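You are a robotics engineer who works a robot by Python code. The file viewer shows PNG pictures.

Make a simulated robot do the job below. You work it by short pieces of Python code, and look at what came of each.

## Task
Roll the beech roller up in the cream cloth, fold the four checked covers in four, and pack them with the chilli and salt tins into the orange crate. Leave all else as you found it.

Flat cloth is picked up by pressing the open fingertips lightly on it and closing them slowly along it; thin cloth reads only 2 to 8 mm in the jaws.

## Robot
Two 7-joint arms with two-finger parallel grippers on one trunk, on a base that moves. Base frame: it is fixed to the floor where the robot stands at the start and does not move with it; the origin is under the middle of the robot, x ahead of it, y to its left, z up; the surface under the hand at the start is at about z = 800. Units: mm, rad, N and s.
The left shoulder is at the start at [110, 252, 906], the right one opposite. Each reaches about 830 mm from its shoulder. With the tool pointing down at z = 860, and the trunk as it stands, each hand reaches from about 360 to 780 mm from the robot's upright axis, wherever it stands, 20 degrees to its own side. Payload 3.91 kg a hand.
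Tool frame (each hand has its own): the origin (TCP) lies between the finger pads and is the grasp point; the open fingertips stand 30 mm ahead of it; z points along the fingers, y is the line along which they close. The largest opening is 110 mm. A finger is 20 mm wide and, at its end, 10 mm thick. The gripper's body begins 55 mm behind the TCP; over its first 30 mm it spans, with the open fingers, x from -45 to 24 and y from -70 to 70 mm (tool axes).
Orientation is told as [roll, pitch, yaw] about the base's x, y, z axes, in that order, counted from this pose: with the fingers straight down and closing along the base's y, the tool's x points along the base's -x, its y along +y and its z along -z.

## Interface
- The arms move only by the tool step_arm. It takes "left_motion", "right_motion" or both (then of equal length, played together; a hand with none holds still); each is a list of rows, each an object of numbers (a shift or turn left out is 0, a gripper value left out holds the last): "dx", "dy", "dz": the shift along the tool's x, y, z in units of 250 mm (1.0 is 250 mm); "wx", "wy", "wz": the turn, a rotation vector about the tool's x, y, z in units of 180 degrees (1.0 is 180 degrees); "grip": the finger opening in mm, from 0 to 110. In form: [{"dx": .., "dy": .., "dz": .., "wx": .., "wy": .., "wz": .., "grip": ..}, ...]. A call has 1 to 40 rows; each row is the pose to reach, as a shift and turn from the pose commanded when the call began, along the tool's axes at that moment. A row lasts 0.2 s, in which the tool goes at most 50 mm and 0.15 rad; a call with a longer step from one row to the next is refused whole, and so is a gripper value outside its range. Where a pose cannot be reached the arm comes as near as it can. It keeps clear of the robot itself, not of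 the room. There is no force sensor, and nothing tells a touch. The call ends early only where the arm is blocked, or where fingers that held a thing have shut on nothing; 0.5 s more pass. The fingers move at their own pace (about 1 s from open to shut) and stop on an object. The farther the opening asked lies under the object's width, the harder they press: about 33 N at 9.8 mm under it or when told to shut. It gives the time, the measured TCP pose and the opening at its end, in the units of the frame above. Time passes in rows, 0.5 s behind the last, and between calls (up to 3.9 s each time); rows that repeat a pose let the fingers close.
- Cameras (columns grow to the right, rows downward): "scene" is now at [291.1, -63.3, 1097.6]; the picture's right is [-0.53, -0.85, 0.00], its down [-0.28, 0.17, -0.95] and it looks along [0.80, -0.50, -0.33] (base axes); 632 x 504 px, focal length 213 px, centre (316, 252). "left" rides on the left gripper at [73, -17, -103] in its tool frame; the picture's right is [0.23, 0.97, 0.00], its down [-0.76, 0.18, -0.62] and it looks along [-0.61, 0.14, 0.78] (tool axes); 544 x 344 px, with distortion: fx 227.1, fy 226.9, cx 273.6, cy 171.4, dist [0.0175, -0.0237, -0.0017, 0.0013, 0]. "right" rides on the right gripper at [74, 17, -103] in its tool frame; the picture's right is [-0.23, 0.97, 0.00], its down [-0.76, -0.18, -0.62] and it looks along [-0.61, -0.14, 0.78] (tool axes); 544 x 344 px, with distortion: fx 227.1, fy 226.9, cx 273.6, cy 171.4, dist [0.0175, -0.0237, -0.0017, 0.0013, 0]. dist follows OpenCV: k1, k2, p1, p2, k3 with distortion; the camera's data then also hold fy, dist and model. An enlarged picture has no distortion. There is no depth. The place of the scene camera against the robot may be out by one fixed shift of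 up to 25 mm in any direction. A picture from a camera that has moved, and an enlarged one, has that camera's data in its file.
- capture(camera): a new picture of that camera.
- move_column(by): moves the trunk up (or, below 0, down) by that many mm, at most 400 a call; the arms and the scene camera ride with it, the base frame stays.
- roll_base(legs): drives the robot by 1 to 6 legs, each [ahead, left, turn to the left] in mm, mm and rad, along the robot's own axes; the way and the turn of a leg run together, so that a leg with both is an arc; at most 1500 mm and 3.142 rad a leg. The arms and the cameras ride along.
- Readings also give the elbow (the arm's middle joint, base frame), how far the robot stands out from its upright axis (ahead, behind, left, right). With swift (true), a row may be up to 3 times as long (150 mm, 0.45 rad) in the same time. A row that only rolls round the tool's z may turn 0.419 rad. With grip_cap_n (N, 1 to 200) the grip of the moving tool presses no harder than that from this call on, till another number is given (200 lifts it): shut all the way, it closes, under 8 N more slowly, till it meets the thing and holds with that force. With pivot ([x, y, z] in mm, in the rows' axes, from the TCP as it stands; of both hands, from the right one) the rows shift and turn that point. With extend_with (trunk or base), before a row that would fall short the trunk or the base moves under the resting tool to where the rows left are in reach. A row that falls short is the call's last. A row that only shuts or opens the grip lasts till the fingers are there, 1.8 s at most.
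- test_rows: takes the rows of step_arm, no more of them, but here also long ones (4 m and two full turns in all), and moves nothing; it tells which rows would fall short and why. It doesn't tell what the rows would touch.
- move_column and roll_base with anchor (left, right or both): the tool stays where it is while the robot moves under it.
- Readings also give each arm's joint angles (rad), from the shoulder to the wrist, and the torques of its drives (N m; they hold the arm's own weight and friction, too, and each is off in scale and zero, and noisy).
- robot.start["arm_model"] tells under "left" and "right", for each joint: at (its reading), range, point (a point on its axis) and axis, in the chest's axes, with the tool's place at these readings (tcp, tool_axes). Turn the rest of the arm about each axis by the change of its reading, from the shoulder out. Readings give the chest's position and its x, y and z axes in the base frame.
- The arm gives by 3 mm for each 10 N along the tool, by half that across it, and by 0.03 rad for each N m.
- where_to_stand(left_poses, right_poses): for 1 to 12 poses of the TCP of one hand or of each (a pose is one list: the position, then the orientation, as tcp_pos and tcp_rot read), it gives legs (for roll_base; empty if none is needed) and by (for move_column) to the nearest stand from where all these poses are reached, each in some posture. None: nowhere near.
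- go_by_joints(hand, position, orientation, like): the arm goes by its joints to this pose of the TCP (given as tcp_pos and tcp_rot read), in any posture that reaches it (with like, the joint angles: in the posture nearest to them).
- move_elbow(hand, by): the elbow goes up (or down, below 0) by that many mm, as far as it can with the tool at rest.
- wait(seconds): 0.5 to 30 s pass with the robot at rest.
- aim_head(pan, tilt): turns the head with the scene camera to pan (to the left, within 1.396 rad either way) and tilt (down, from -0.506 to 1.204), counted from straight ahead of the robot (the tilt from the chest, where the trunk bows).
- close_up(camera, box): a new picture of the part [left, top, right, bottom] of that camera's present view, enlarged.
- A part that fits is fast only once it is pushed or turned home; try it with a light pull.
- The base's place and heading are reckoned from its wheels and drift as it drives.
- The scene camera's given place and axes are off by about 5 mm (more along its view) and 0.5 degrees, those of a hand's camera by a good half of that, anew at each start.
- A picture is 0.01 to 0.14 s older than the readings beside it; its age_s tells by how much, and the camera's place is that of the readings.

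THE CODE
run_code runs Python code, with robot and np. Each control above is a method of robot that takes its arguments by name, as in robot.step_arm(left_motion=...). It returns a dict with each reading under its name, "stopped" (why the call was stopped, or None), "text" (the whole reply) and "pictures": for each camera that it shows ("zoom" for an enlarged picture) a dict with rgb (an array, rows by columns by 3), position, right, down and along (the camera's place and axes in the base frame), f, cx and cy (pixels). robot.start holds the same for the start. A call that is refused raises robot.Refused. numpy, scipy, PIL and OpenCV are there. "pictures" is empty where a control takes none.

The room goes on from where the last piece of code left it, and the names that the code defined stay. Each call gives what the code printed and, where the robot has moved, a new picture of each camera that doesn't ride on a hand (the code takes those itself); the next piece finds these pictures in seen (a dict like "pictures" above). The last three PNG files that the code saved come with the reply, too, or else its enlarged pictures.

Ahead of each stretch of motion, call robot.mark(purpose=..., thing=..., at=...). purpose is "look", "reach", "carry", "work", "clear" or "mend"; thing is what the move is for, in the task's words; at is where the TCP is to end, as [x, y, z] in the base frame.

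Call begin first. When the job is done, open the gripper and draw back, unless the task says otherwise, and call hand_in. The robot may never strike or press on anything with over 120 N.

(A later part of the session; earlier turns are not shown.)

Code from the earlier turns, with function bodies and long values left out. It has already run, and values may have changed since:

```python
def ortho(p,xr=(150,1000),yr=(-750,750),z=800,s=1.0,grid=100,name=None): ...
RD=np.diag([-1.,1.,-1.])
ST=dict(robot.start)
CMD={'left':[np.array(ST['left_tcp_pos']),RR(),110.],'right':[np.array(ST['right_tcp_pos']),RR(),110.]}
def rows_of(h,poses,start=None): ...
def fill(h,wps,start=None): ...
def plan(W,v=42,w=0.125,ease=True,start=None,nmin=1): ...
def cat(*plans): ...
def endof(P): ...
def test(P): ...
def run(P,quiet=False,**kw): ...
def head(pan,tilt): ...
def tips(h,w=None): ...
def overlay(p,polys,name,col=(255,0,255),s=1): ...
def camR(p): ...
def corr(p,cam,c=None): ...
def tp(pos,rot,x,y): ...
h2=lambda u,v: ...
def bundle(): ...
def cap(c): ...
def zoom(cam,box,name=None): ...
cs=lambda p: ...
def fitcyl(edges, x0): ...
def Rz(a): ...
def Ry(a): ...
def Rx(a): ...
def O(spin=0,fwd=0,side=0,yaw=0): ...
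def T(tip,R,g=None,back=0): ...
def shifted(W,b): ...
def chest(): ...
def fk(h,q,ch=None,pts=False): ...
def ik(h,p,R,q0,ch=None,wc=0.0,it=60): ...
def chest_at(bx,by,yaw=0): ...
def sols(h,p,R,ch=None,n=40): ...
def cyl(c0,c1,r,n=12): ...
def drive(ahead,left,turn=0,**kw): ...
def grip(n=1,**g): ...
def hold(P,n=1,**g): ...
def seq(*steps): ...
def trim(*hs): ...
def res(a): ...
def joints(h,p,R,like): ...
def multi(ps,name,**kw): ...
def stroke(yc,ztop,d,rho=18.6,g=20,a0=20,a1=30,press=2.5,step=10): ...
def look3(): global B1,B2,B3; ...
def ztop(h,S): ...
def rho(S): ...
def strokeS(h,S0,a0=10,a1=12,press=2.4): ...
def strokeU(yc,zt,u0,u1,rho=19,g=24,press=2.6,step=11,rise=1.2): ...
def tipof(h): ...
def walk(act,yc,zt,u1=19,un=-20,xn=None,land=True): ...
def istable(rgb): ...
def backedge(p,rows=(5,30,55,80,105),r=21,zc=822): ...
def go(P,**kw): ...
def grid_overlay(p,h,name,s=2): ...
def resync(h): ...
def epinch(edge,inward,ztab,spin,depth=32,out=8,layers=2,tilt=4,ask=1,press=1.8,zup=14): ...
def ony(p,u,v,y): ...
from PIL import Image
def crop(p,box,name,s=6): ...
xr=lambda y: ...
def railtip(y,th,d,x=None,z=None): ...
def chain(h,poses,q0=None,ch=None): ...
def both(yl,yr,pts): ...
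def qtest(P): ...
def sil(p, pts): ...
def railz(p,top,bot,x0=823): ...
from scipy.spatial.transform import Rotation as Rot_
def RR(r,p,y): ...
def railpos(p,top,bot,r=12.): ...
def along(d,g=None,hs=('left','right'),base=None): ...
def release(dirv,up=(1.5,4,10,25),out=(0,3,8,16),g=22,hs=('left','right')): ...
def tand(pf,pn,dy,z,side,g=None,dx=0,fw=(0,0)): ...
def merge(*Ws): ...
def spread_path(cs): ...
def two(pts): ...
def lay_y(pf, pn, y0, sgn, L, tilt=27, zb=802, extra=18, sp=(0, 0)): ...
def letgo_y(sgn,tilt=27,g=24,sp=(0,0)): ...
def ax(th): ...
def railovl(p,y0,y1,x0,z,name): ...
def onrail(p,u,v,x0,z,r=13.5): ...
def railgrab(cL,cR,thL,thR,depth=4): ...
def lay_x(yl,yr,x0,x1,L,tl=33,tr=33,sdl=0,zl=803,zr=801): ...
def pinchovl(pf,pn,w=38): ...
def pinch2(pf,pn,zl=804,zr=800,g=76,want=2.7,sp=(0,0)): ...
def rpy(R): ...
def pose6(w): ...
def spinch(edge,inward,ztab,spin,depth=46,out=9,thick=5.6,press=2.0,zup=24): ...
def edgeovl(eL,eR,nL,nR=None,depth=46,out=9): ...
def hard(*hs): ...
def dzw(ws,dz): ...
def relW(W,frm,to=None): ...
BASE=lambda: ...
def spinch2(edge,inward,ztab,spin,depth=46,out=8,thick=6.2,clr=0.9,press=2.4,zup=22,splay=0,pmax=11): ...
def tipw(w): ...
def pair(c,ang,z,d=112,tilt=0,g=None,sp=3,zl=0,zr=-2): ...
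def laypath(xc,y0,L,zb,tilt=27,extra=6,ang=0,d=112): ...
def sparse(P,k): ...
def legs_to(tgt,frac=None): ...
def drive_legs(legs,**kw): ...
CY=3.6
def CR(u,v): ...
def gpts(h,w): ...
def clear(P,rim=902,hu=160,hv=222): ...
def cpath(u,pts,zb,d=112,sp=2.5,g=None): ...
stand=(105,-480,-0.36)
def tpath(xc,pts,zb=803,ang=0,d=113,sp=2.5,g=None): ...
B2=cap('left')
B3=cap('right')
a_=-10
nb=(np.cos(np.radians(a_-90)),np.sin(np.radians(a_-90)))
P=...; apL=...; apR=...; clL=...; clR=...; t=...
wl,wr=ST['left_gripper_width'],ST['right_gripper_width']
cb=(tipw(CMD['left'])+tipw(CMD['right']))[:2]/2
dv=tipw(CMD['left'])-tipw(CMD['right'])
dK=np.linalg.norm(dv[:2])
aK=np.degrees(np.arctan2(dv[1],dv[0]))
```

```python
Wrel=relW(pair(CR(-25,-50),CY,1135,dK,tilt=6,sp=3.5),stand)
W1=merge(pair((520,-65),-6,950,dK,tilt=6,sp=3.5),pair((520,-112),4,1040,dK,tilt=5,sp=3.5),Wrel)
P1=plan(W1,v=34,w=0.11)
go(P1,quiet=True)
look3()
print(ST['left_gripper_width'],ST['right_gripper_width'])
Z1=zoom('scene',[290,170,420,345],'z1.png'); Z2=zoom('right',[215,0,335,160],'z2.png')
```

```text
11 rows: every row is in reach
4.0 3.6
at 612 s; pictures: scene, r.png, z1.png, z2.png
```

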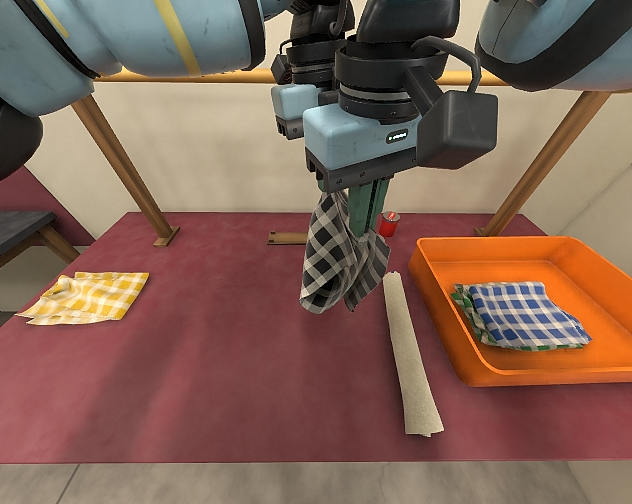

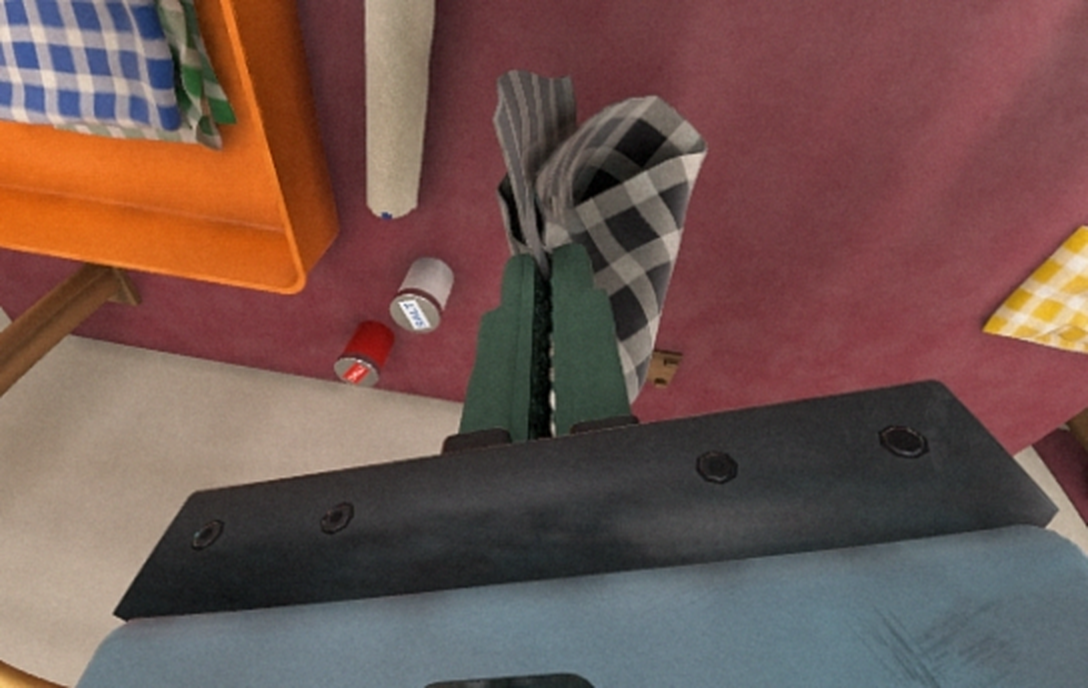

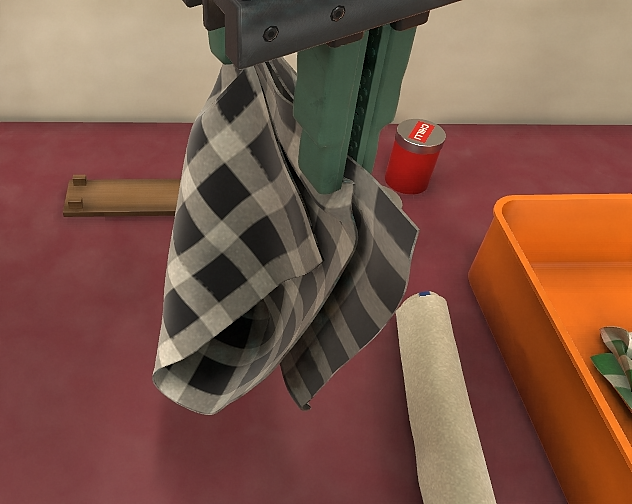

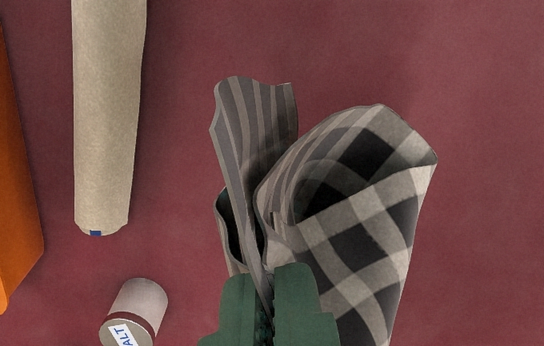

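```python
def tipped(far,ang,phi,d=None,tilt=3,sp=3.5,g=(None,None),adv=0,side=0):
    d=d or dK
    w=pair((0,0),ang,0,d,tilt,None,sp); u=Rz(ang)@np.array([1.,0,0]); nrm=Rz(ang)@np.array([0,1.,0])
    Q=Rot_.from_rotvec(-nrm*np.radians(phi)).as_matrix(); t0=tipw(w['left'][0]); out={}
    for h,gg in zip(('left','right'),g):
        R=Q@w[h][0][1]; t=np.array(far,float)+Q@(tipw(w[h][0])-t0)
        if h=='right': t=t+R[:,2]*adv+nrm*side
        out[h]=[T(t,R,gg)]
    return out
for far,ang in [((660,-100,1100),26),((640,-100,1090),40),((680,-100,1090),26)]:
    W=tipped(far,ang,38); print(tipw(W['right'][0]).round(),W['right'][0][1][:,2].round(2),qtest(plan(W,v=30,w=0.08)))
```

```text
[ 585. -137. 1032.] [ 0.6  0.2 -0.8] every row is in reach
[ 576. -154. 1022.] [ 0.5  0.4 -0.8] every row is in reach
[ 605. -137. 1022.] [ 0.6  0.2 -0.8] every row is in reach
at 612 s; pictures: scene
```

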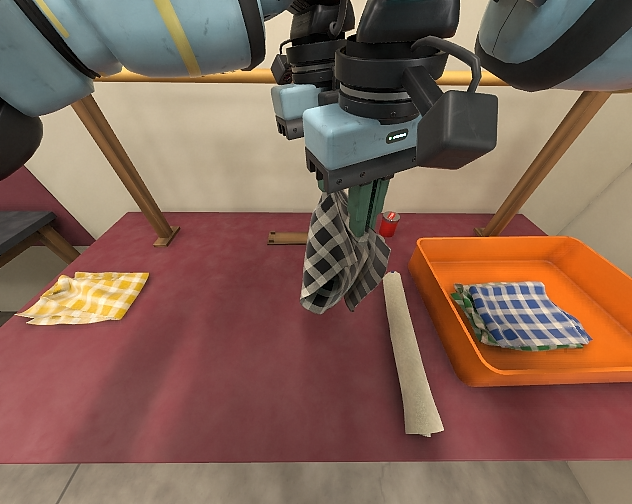

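```python
robot.mark(purpose='mend',thing='black checked cover',at=[560,-70,1100])
W=tipped((570,-40,1105),66,38); P=plan(W,v=30,w=0.085); print(tipw(W['right'][0]).round())
go(P)
look3()
Z1=zoom('scene',[215,170,400,350],'z1.png')
```

```text
[ 536. -117. 1037.]
13 rows: every row is in reach
TEXT ["left joints allow a turn about the tool's z of: [5.236, -0.698]", "right joints allow a turn about the tool's z of: [2.618, -3.316]"]
left [ 563.   -56.1 1129.7] [   2.3   34.8 -114.5] w 4.0 err [ 1.3 -1.2  0. ] 0.010 q [2.62, 0.066, -1.892, 1.429, -1.417, 1.812, 2.299] el [374.9, 123.9, 1314.0]
right [ 524.1 -136.4 1058.6] [ -3.6 -42.1  65.8] w 3.4 err [-2.3 -2.4 -0.9] 0.018 q [2.077, 0.63, -1.422, 2.046, 1.37, -1.031, 0.394] el [394.8, -545.9, 1154.1]
t 614.8 base [33.6, -131.2, 0.031] chest [80.0, -130.0, 1147.0] [0.8933, 0.0248, -0.4488] trunk [-401.0, 114.0] head [0.002, 0.782]
at 616 s; pictures: scene, l.png, r.png, z1.png
```

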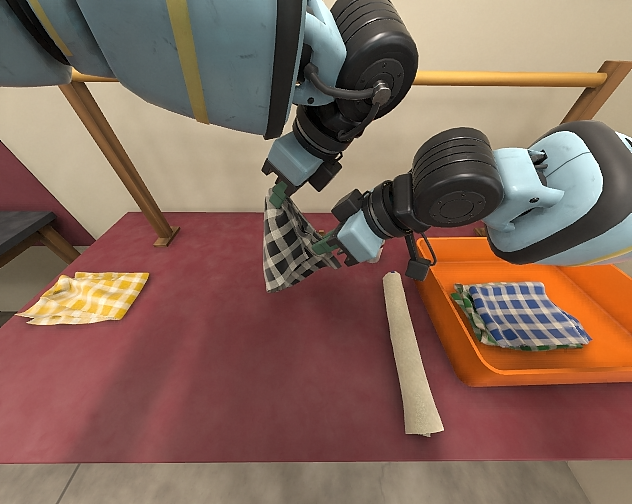

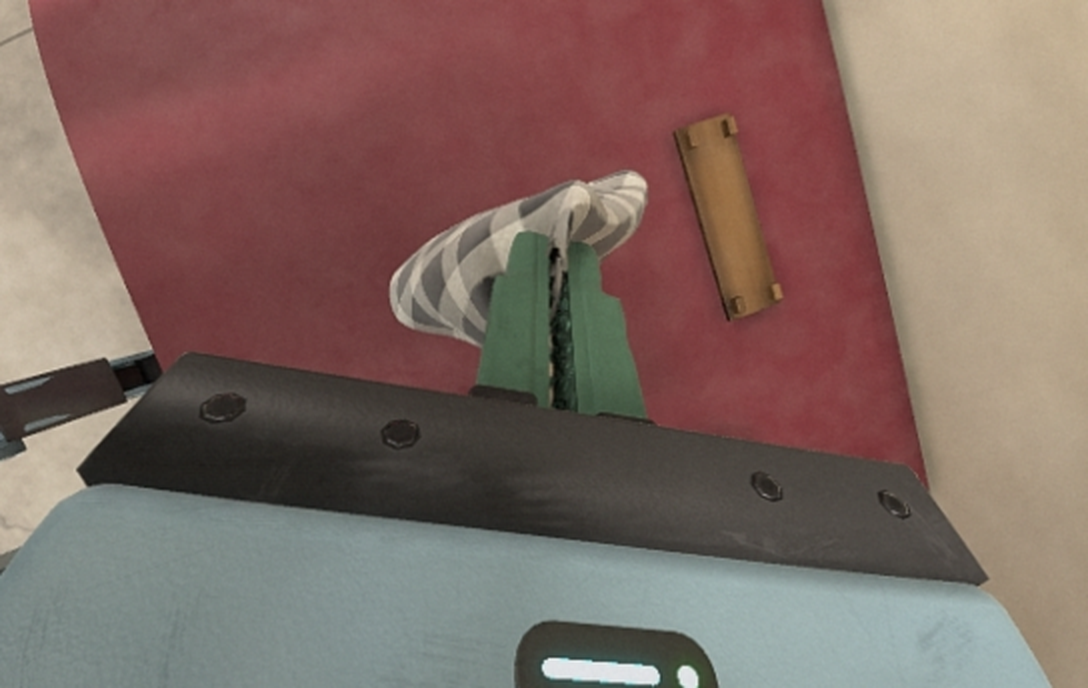

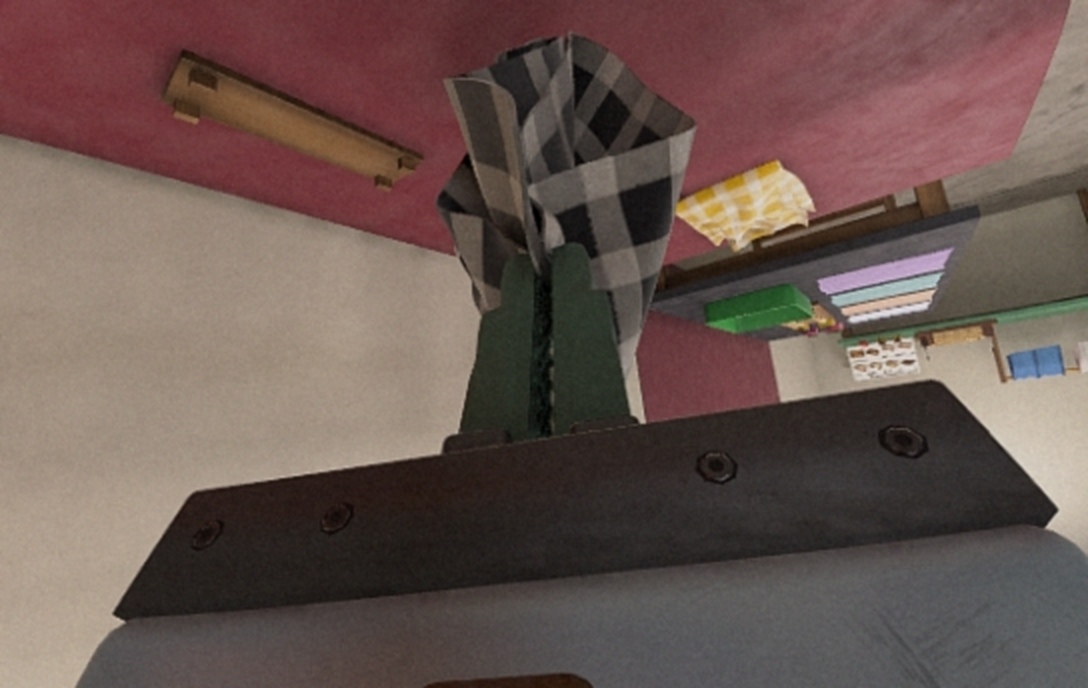

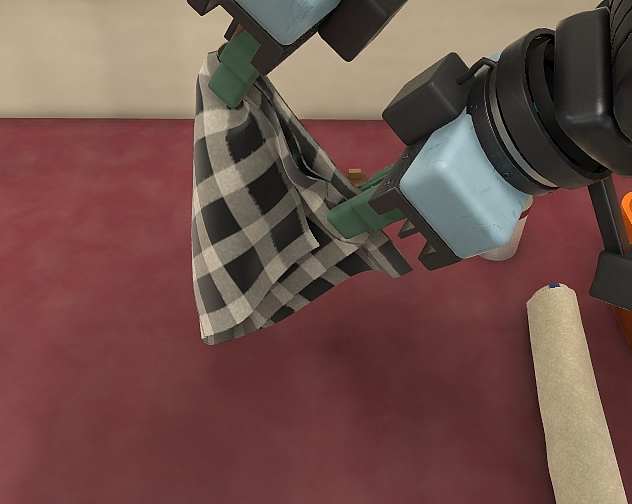

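```python
robot.mark(purpose='mend',thing='black checked cover',at=[520,-120,848])
W=merge(tipped((572,0,1075),35,18,tilt=-4),tpath(522,[(66,224,-14),(58,193,-18),(22,162,-20),(-37,108,-21),(-95,45,-22),(-124,16,-22)],d=dK,sp=3.5))
Pl=plan(W,v=[36,30,20,28,30,28,18],w=0.11)
Wg=tpath(522,[(-126,15,-22),(-132,14,-22),(-141,14,-20),(-152,14,-18),(-164,15,-16),(-176,18,-14),(-184,32,-11),(-185,62,-8)],g=26,d=dK,sp=3.5)
Pg={h:[(w[0],w[1],w[2]) for w in Wg[h]] for h in Wg}
print(qtest(cat(Pl,Pg)))
go(Pl)
look3()
Z1=zoom('scene',[205,255,385,385],'z1.png')
```

```text
every row is in reach
25 rows: every row is in reach
TEXT ["left joints allow a turn about the tool's z of: [4.014, -1.92]", "right joints allow a turn about the tool's z of: [1.571, -4.712]"]
left [ 577.  -135.2  846.5] [ -22.5   -3.6 -178.9] w 4.0 err [-0.8  0.  -0.3] 0.011 q [1.991, -0.23, -1.963, 0.843, -1.489, 1.628, 1.045] el [411.0, 28.0, 1110.0]
right [ 465.6 -135.3  843.8] [22.6 -3.9 -2. ] w 3.6 err [-0.6 -0.1 -1.5] 0.019 q [1.834, 0.508, -1.705, 1.97, 1.246, -1.033, 1.566] el [407.1, -508.9, 1069.9]
t 621.0 base [33.6, -131.3, 0.031] chest [80.2, -130.2, 1145.3] [0.8922, 0.0249, -0.451] trunk [-401.0, 114.0] head [0.002, 0.782]
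at 621 s; pictures: scene, l.png, r.png, z1.png
```

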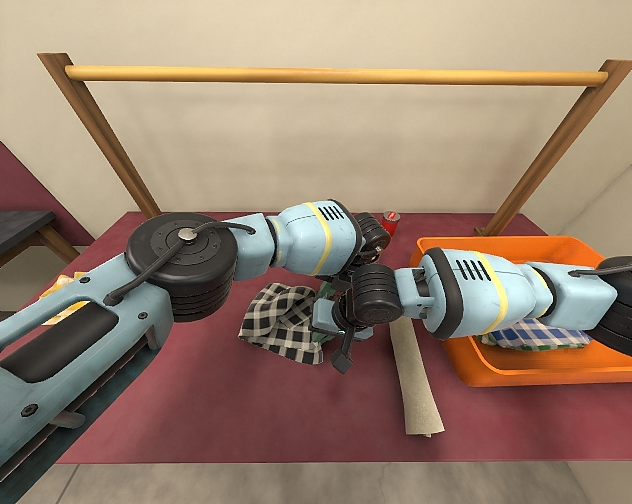

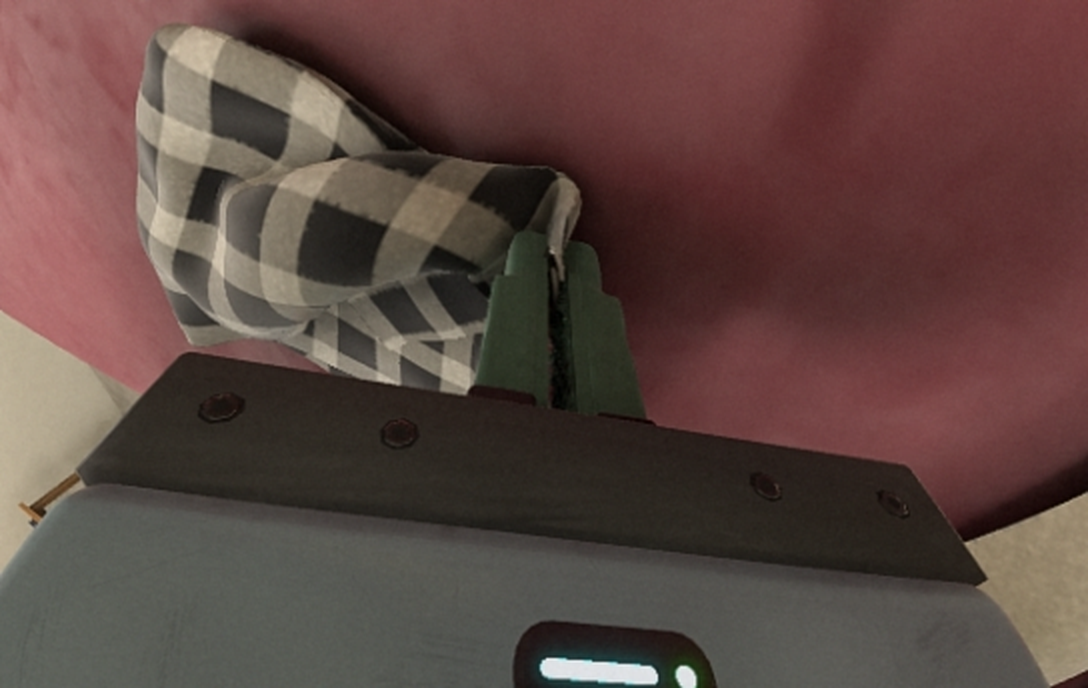

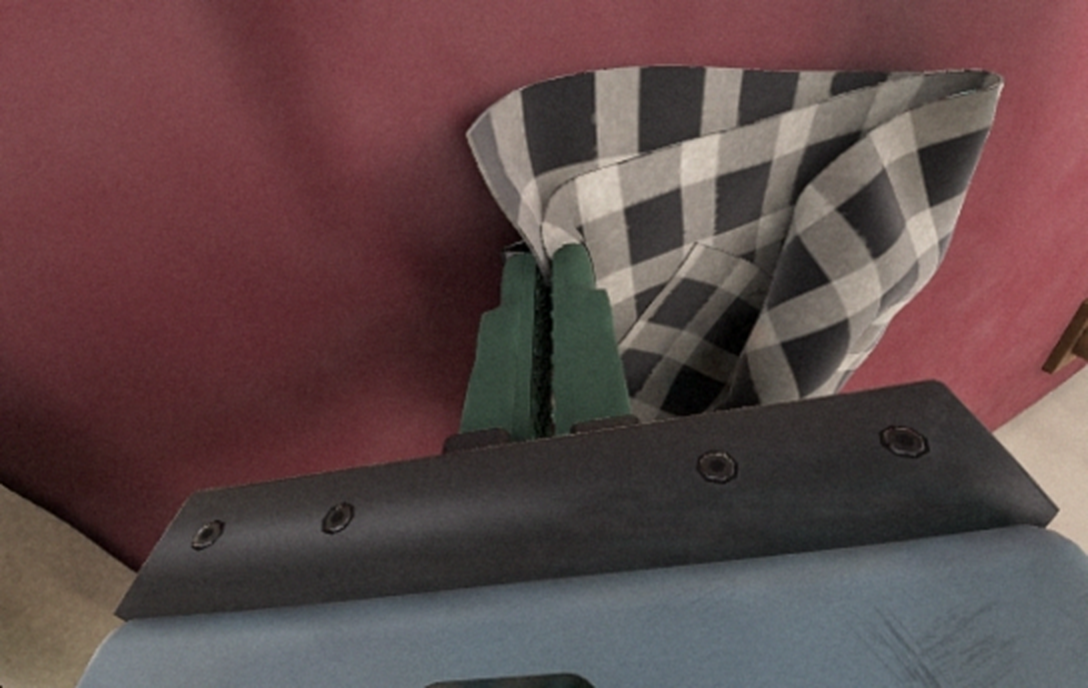

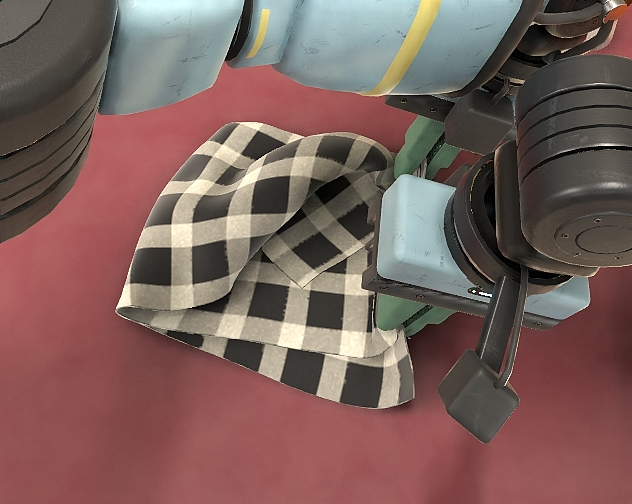

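```python
Pc=plan({'left':[T([590,-130,925],O(185,0,5),30),T([600,110,935],O(200,0,-8),40)],'right':[T([468,-190,900],O(10,0,4),30),T([480,-200,930],O(60,0,8),40)]},start=endof(Pg))
go(cat(Pg,Pc))
look3()
Z1=zoom('scene',[215,255,375,385],'z1.png')
a=ortho(Z1,(380,660),(-200,110),806,2.3,20); b=ortho(B3,(380,660),(-200,110),806,2.3,20)
Image.fromarray(np.hstack([a,b])).save('o.png')
```

```text
18 rows: every row is in reach
TEXT ["left joints allow a turn about the tool's z of: [4.014, -1.92]", "right joints allow a turn about the tool's z of: [2.618, -3.316]"]
left [600.9 113.2 965.3] [   7.    -2.8 -160.4] w 41.0 err [ 0.9 -1.   0.6] 0.011 q [2.058, 0.716, -1.545, 1.492, -1.461, 1.524, 1.094] el [357.0, 325.1, 1142.1]
right [ 477.6 -204.9  957.1] [ 3.7 -7.6 59.4] w 39.6 err [-2.4 -0.7 -2.6] 0.015 q [2.103, 0.588, -1.614, 1.991, 1.625, -1.393, 0.387] el [402.9, -533.0, 1153.0]
t 625.9 base [33.6, -131.3, 0.031] chest [80.6, -130.1, 1144.9] [0.8917, 0.0248, -0.4519] trunk [-401.0, 114.0] head [0.002, 0.782]
at 626 s; pictures: scene, r.png, z1.png, o.png
```

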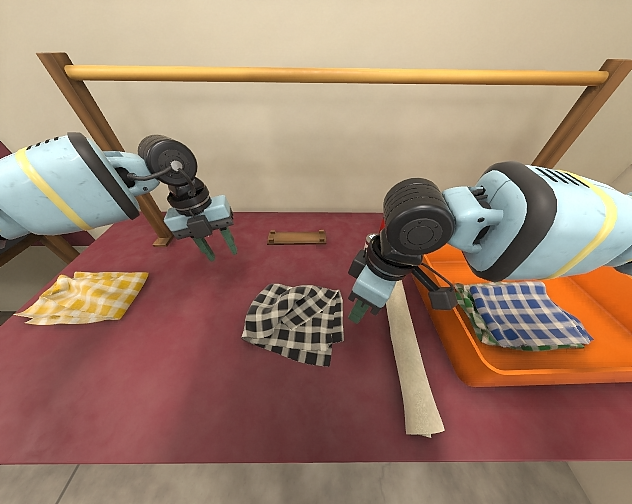

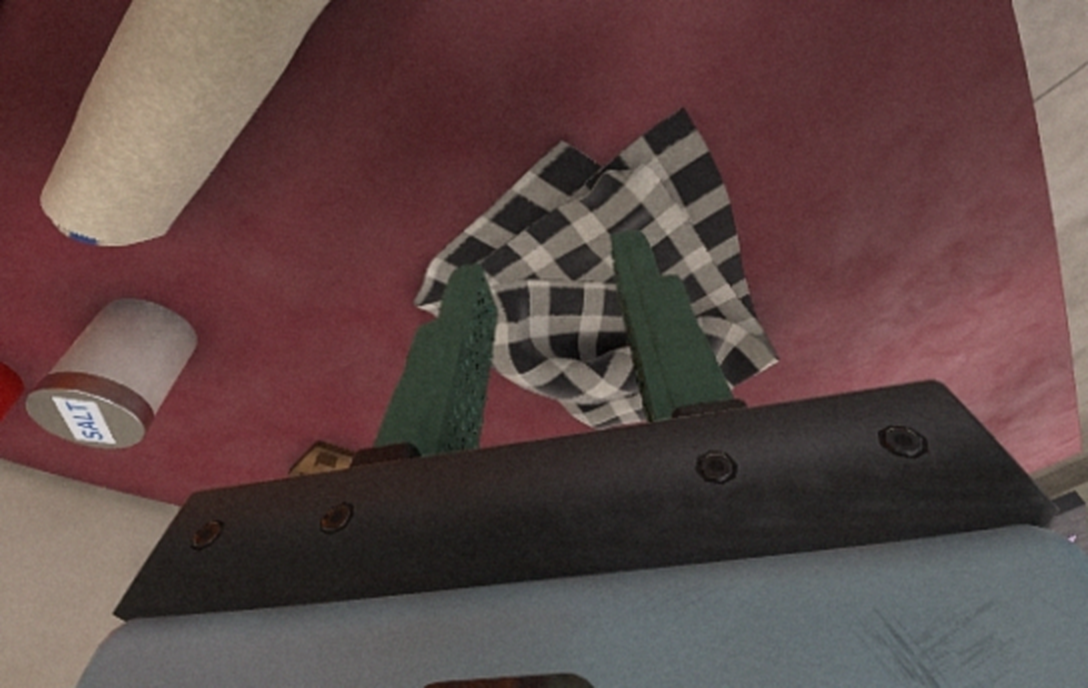

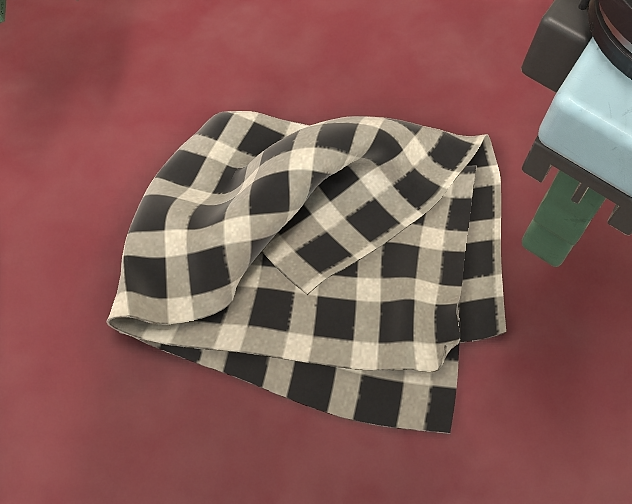

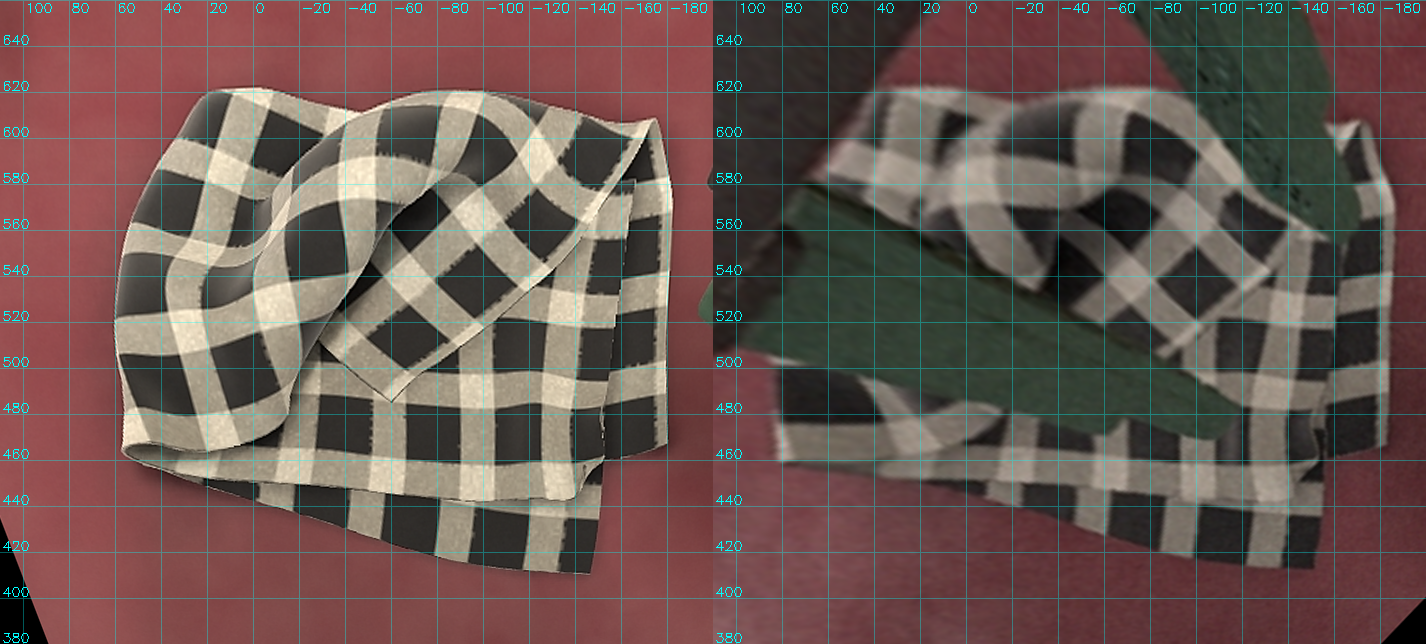

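```python
trim()
RL=O(240,0,-4); RRt=O(43)
W={'left':[T([578,40,860],RL,1),T([574,32,822],RL,1),T([574,32,807.0],RL,1)],
   'right':[T([500,-85,865],RRt,1),T([507,-63,822],RRt,1),T([507,-63,806.0],RRt,1)]}
print(qtest(cat(plan(W,v=[36,16,4]))))
W1={h:W[h][:1] for h in W}
W1['right']=[T([505,-72,850],RRt,1)]
go(plan(W1,v=36))
look3()
a=ortho(B2,(420,640),(-130,90),810,3,20); b=ortho(B3,(420,640),(-130,90),809,3,20)
Image.fromarray(np.hstack([a,b])).save('o.png')
```

```text
every row is in reach
7 rows: every row is in reach
TEXT ["left joints allow a turn about the tool's z of: [4.887, -0.873]", "right joints allow a turn about the tool's z of: [2.269, -3.665]"]
left [576.7  42.1 889.4] [   1.6   -3.4 -120.3] w 0.0 err [-1.3  0.  -0.5] 0.009 q [1.953, 0.585, -1.623, 1.573, -1.599, 1.422, 2.004] el [379.0, 288.9, 1110.9]
right [507.1 -71.  881.8] [-0.1 -0.7 42.7] w 0.0 err [2.1 1.  1.8] 0.013 q [2.002, 0.082, -1.724, 1.499, 1.538, -1.403, 0.705] el [438.3, -370.0, 1121.0]
t 627.7 base [33.6, -131.3, 0.031] chest [80.0, -130.0, 1146.8] [0.893, 0.0248, -0.4494] trunk [-401.0, 114.0] head [0.002, 0.782]
at 628 s; pictures: scene, l.png, r.png, o.png
```

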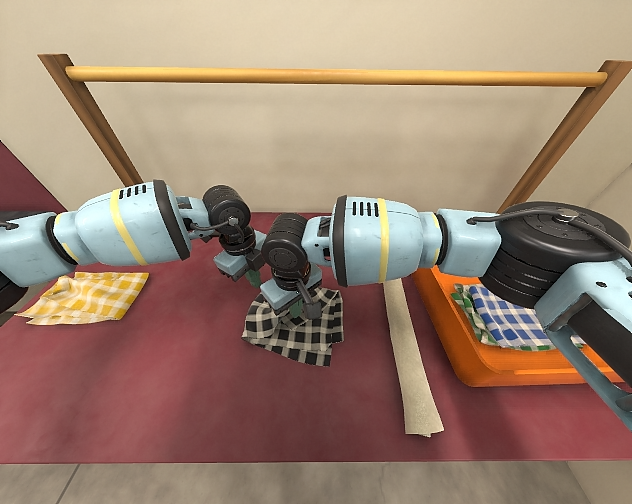

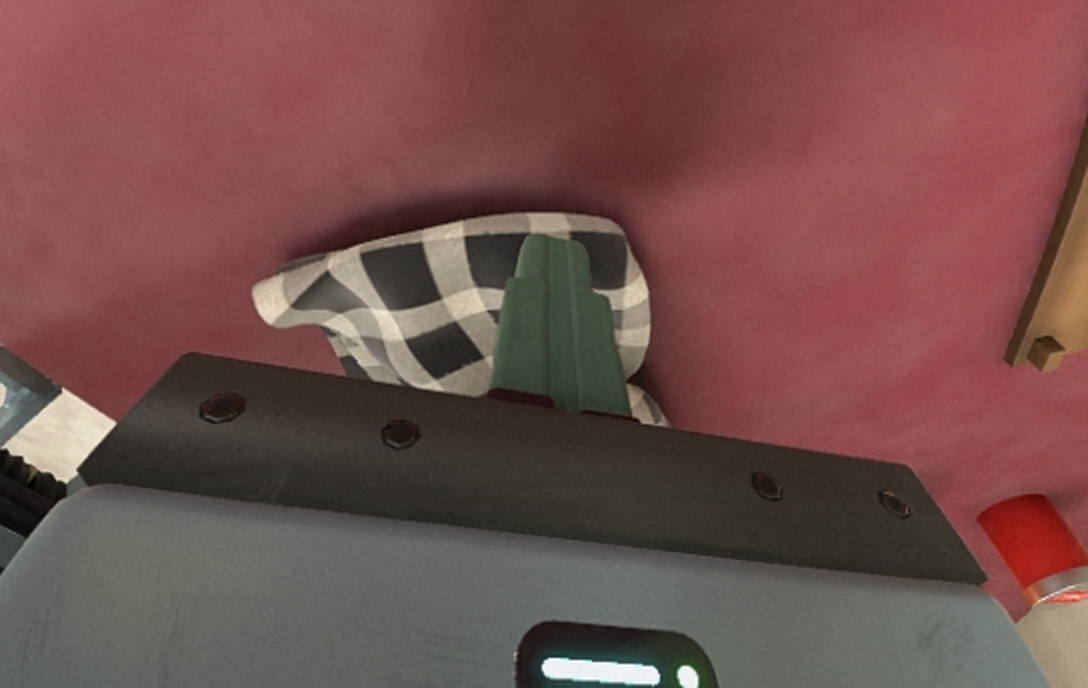

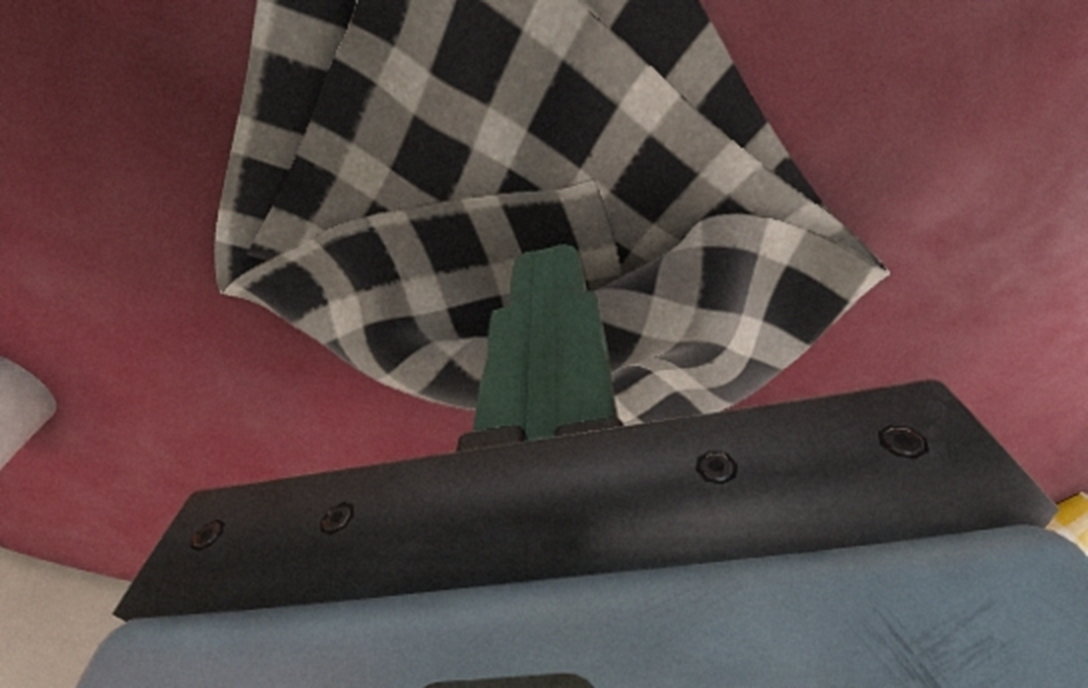

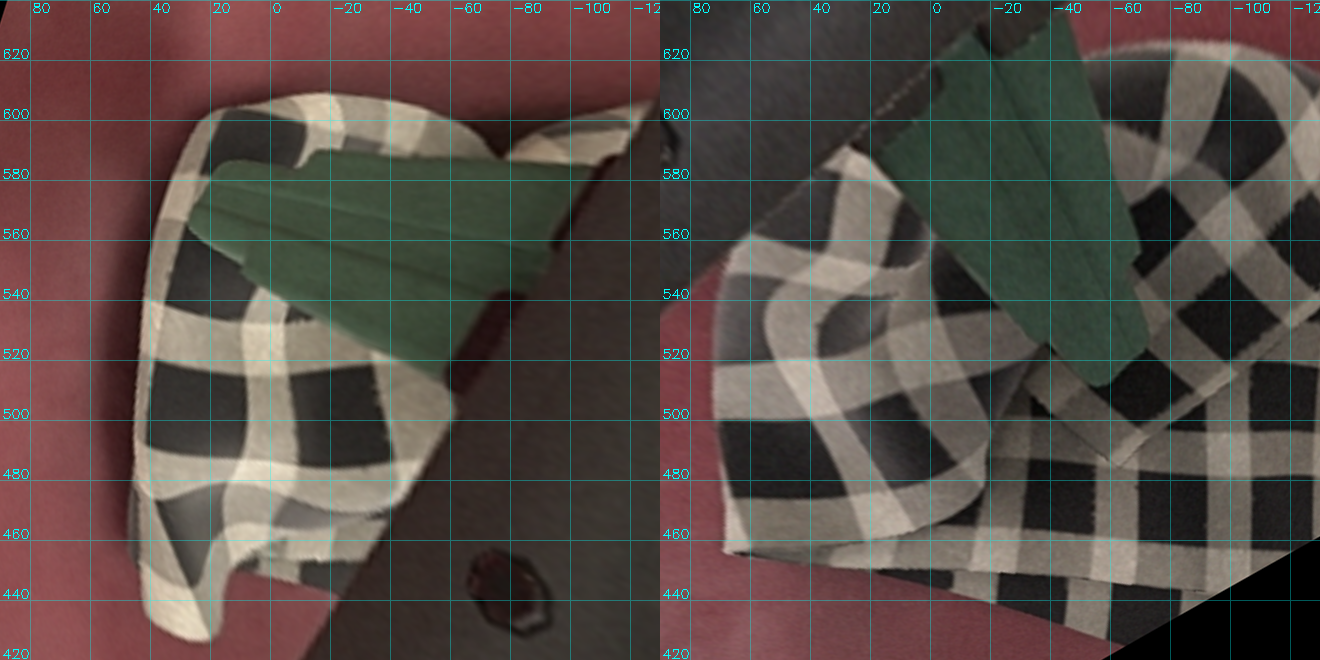

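```python
trim()
RL=Rz(46)@Ry(7)@Rz(180)@RD; RRt=Rz(43)@Ry(-1)@RD
print((RL[:,2]*100).round())
W={'left':[T([577,20,826],RL,1),T([576,17,815],RL,1),T([576,17,807.8],RL,1)],
   'right':[T([502,-63,822],RRt,1),T([501,-62,813],RRt,1),T([501,-62,805.8],RRt,1)]}
go(plan(W,v=[20,10,4]))
```

```text
[ -8.  -9. -99.]
6 rows: every row is in reach
TEXT ["left joints allow a turn about the tool's z of: [4.712, -1.222]", "right joints allow a turn about the tool's z of: [2.269, -3.665]"]
left [579.1  20.4 839.7] [  -0.2   -7.  -134.4] w 0.0 err [0.6 0.8 2.1] 0.008 q [1.864, 0.487, -1.637, 1.424, -1.578, 1.391, 1.7] el [389.8, 260.0, 1083.0]
right [500.5 -62.7 836.5] [ 0.3 -1.8 42.7] w 0.0 err [-0.1 -0.3  0.7] 0.015 q [1.922, 0.059, -1.765, 1.473, 1.457, -1.335, 0.723] el [435.8, -361.9, 1093.0]
t 629.2 base [33.6, -131.3, 0.031] chest [79.5, -130.1, 1146.9] [0.8933, 0.0249, -0.4489] trunk [-401.0, 114.0] head [0.002, 0.782]
at 629 s; pictures: scene
```

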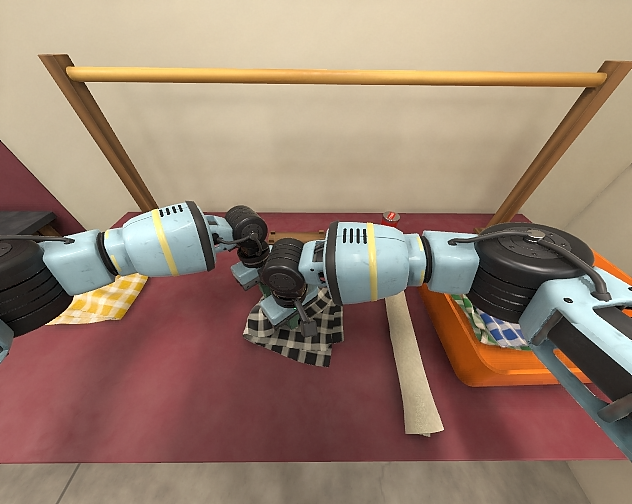

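```python
def arcpt(c,p,a): return np.array(c)+Rz(a)[:2,:2]@(np.array(p)-np.array(c))
W={'right':[T([*arcpt((607,-172),(501,-62),a),805.4],Rz(43+a)@Ry(-1)@RD,1) for a in (8,17,26,33)],'left':[T([576,17,807.2],RL,1)]*4}
go(plan(W,v=8))
look3()
Z1=zoom('scene',[215,255,375,385],'z1.png')
```

```text
12 rows: every row is in reach
TEXT ["left joints allow a turn about the tool's z of: [4.712, -1.222]", "right joints allow a turn about the tool's z of: [2.793, -3.142]"]
left [579.1  19.9 839.4] [  -0.1   -7.  -134.4] w 0.0 err [0.6 0.3 2.4] 0.008 q [1.864, 0.485, -1.635, 1.424, -1.578, 1.391, 1.7] el [390.8, 259.9, 1082.1]
right [ 457.9 -136.6  836.5] [-0.4 -2.1 75.6] w 0.0 err [-0.2  1.4  1.1] 0.021 q [1.965, 0.291, -1.827, 1.831, 1.412, -1.288, 0.279] el [432.1, -440.0, 1106.0]
t 632.0 base [33.6, -131.3, 0.031] chest [79.5, -129.9, 1146.4] [0.893, 0.0248, -0.4495] trunk [-401.0, 114.0] head [0.002, 0.782]
at 632 s; pictures: scene, l.png, r.png, z1.png
```

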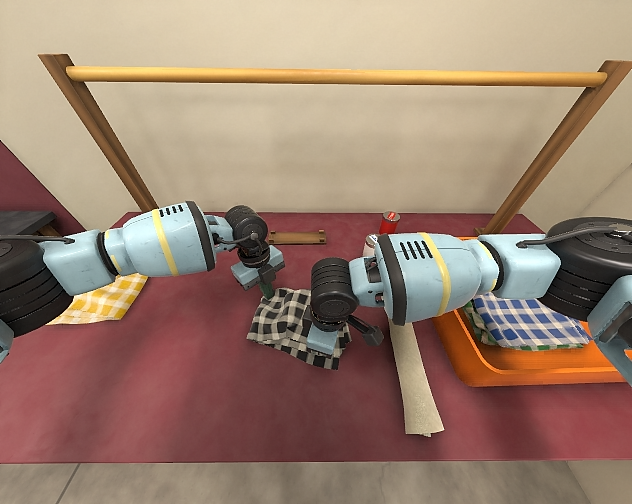

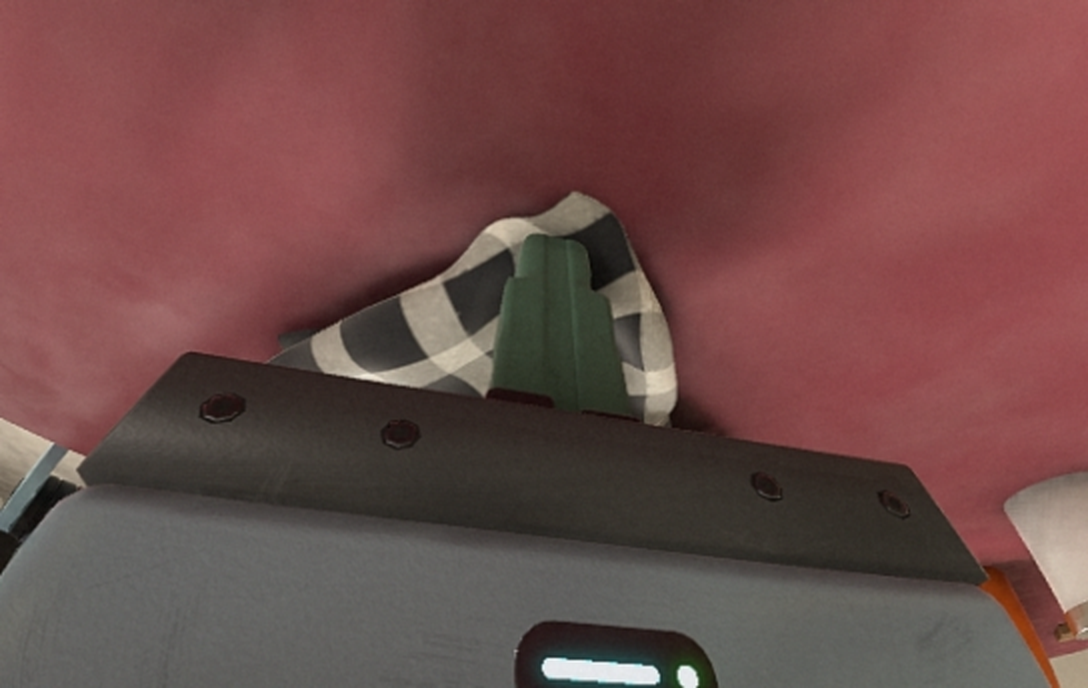

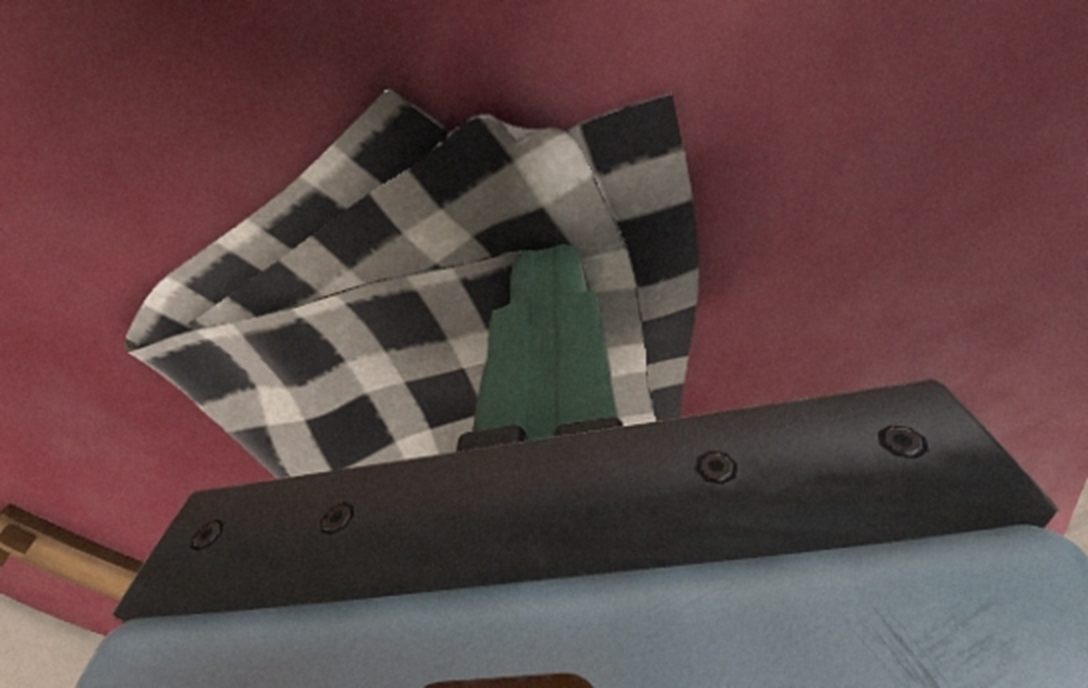

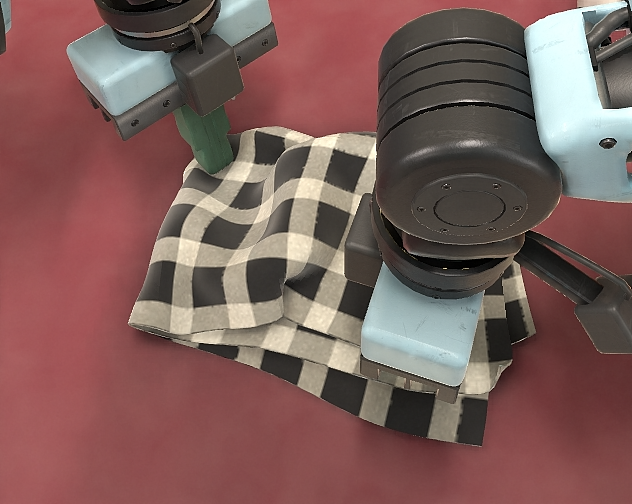

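```python
go(plan({'right':[T([449,-166,805.4],Rz(80)@Ry(-1)@RD,1)]},v=7))
look3()
Z1=zoom('scene',[215,255,375,385],'z1.png')
ortho(B3,(380,620),(-240,-60),806,3,20,'o.png');
```

```text
6 rows: every row is in reach
TEXT ["right joints allow a turn about the tool's z of: [2.793, -3.142]"]
left [579.1  19.9 839.4] [  -0.1   -7.  -134.4] w 0.0 err [0.6 0.3 2.4] 0.008 q [1.868, 0.487, -1.635, 1.426, -1.578, 1.393, 1.702] el [390.8, 259.9, 1082.1]
right [ 448.2 -164.9  836.4] [-0.6 -2.1 79.6] w 0.0 err [-0.7  1.6  1. ] 0.024 q [1.988, 0.374, -1.857, 1.929, 1.396, -1.271, 0.227] el [427.1, -467.1, 1112.1]
t 633.7 base [33.6, -131.3, 0.031] chest [79.9, -129.9, 1145.3] [0.8923, 0.0247, -0.4507] trunk [-401.0, 114.0] head [0.002, 0.782]
at 634 s; pictures: scene, r.png, z1.png, o.png
```

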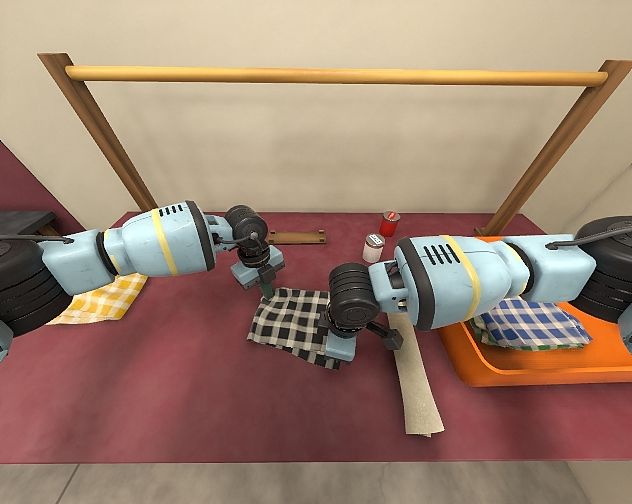

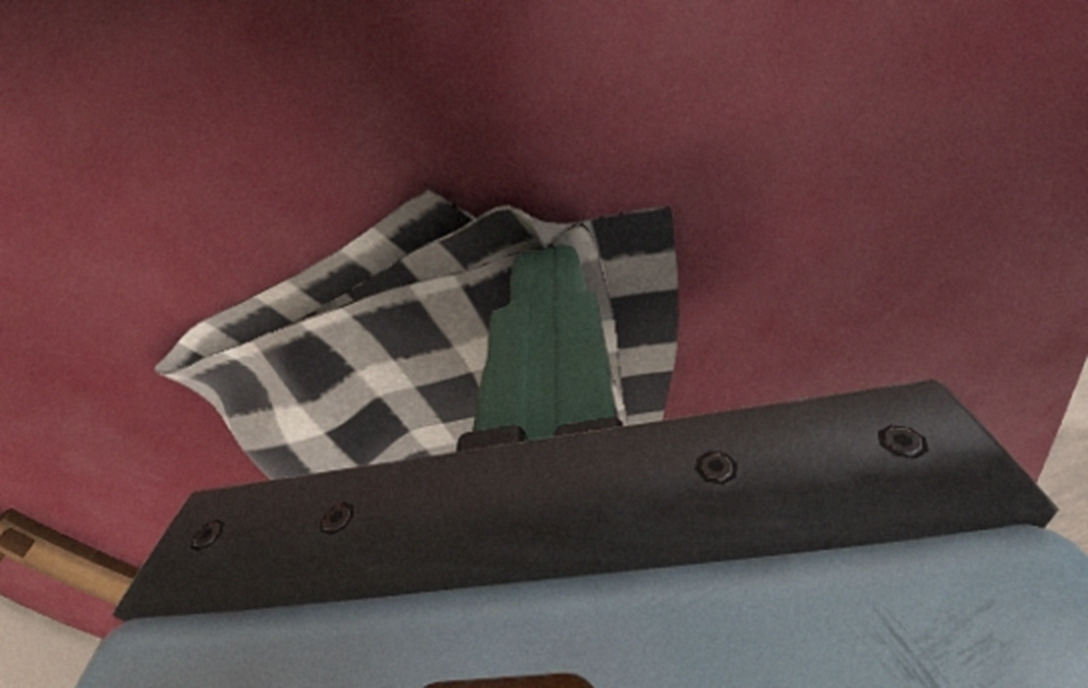

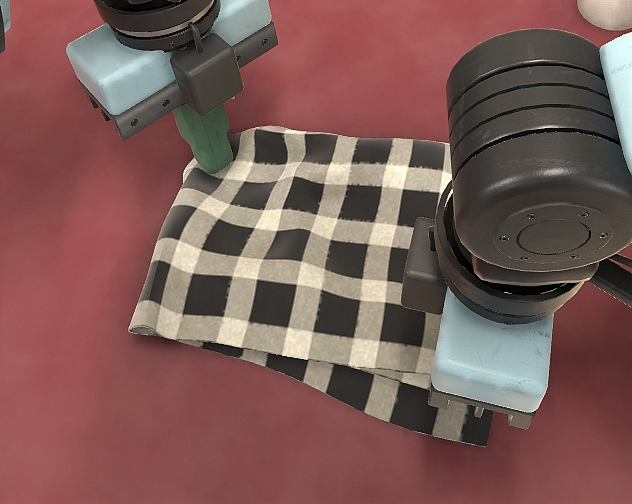

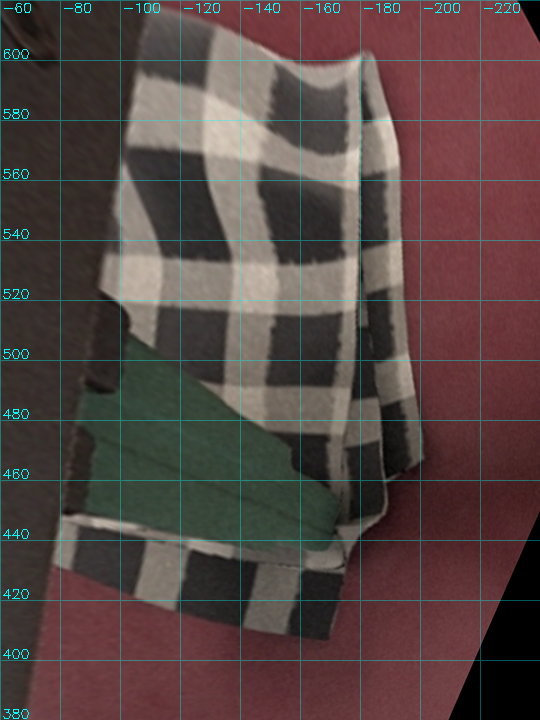

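```python
robot.mark(purpose='reach',thing='black checked cover',at=[530,25,835])
pw=pair((527,32),-6,868,112,tilt=4,g=58,sp=2.7)
W={'left':[T([577,18,832],RL,1),T([590,28,860],Rz(25)@Ry(6)@Rz(180)@RD,25),pw['left'][0]],
   'right':[T([449,-166,832],Rz(80)@Ry(-1)@RD,1),T([455,-90,875],O(40,1,0),25),pw['right'][0]]}
go(plan(W,v=[20,42,42]))
look3()
a=ortho(B2,(420,640),(-60,110),810,3.2,20); b=ortho(B3,(420,640),(-60,110),810,3.2,20)
Image.fromarray(np.hstack([a,b])).save('o.png')
```

```text
15 rows: every row is in reach
TEXT ["left joints allow a turn about the tool's z of: [3.665, -2.094]", "right joints allow a turn about the tool's z of: [1.396, -2.443]"]
left [585.4  28.4 897.9] [  3.6  -3.  173.7] w 59.2 err [1.1 0.3 0. ] 0.009 q [1.965, 0.513, -1.611, 1.473, -1.545, 1.478, 0.82] el [390.9, 267.9, 1114.0]
right [470.4  39.8 897. ] [-3.2 -3.  -6.4] w 59.0 err [ 0.3 -0.3  1.1] 0.018 q [1.944, -0.279, -1.625, 1.194, 1.449, -1.571, 1.621] el [412.1, -251.8, 1107.0]
t 638.0 base [33.6, -131.3, 0.031] chest [80.3, -130.0, 1146.2] [0.8927, 0.0248, -0.45] trunk [-401.0, 114.0] head [0.002, 0.782]
at 638 s; pictures: scene, l.png, r.png, o.png
```

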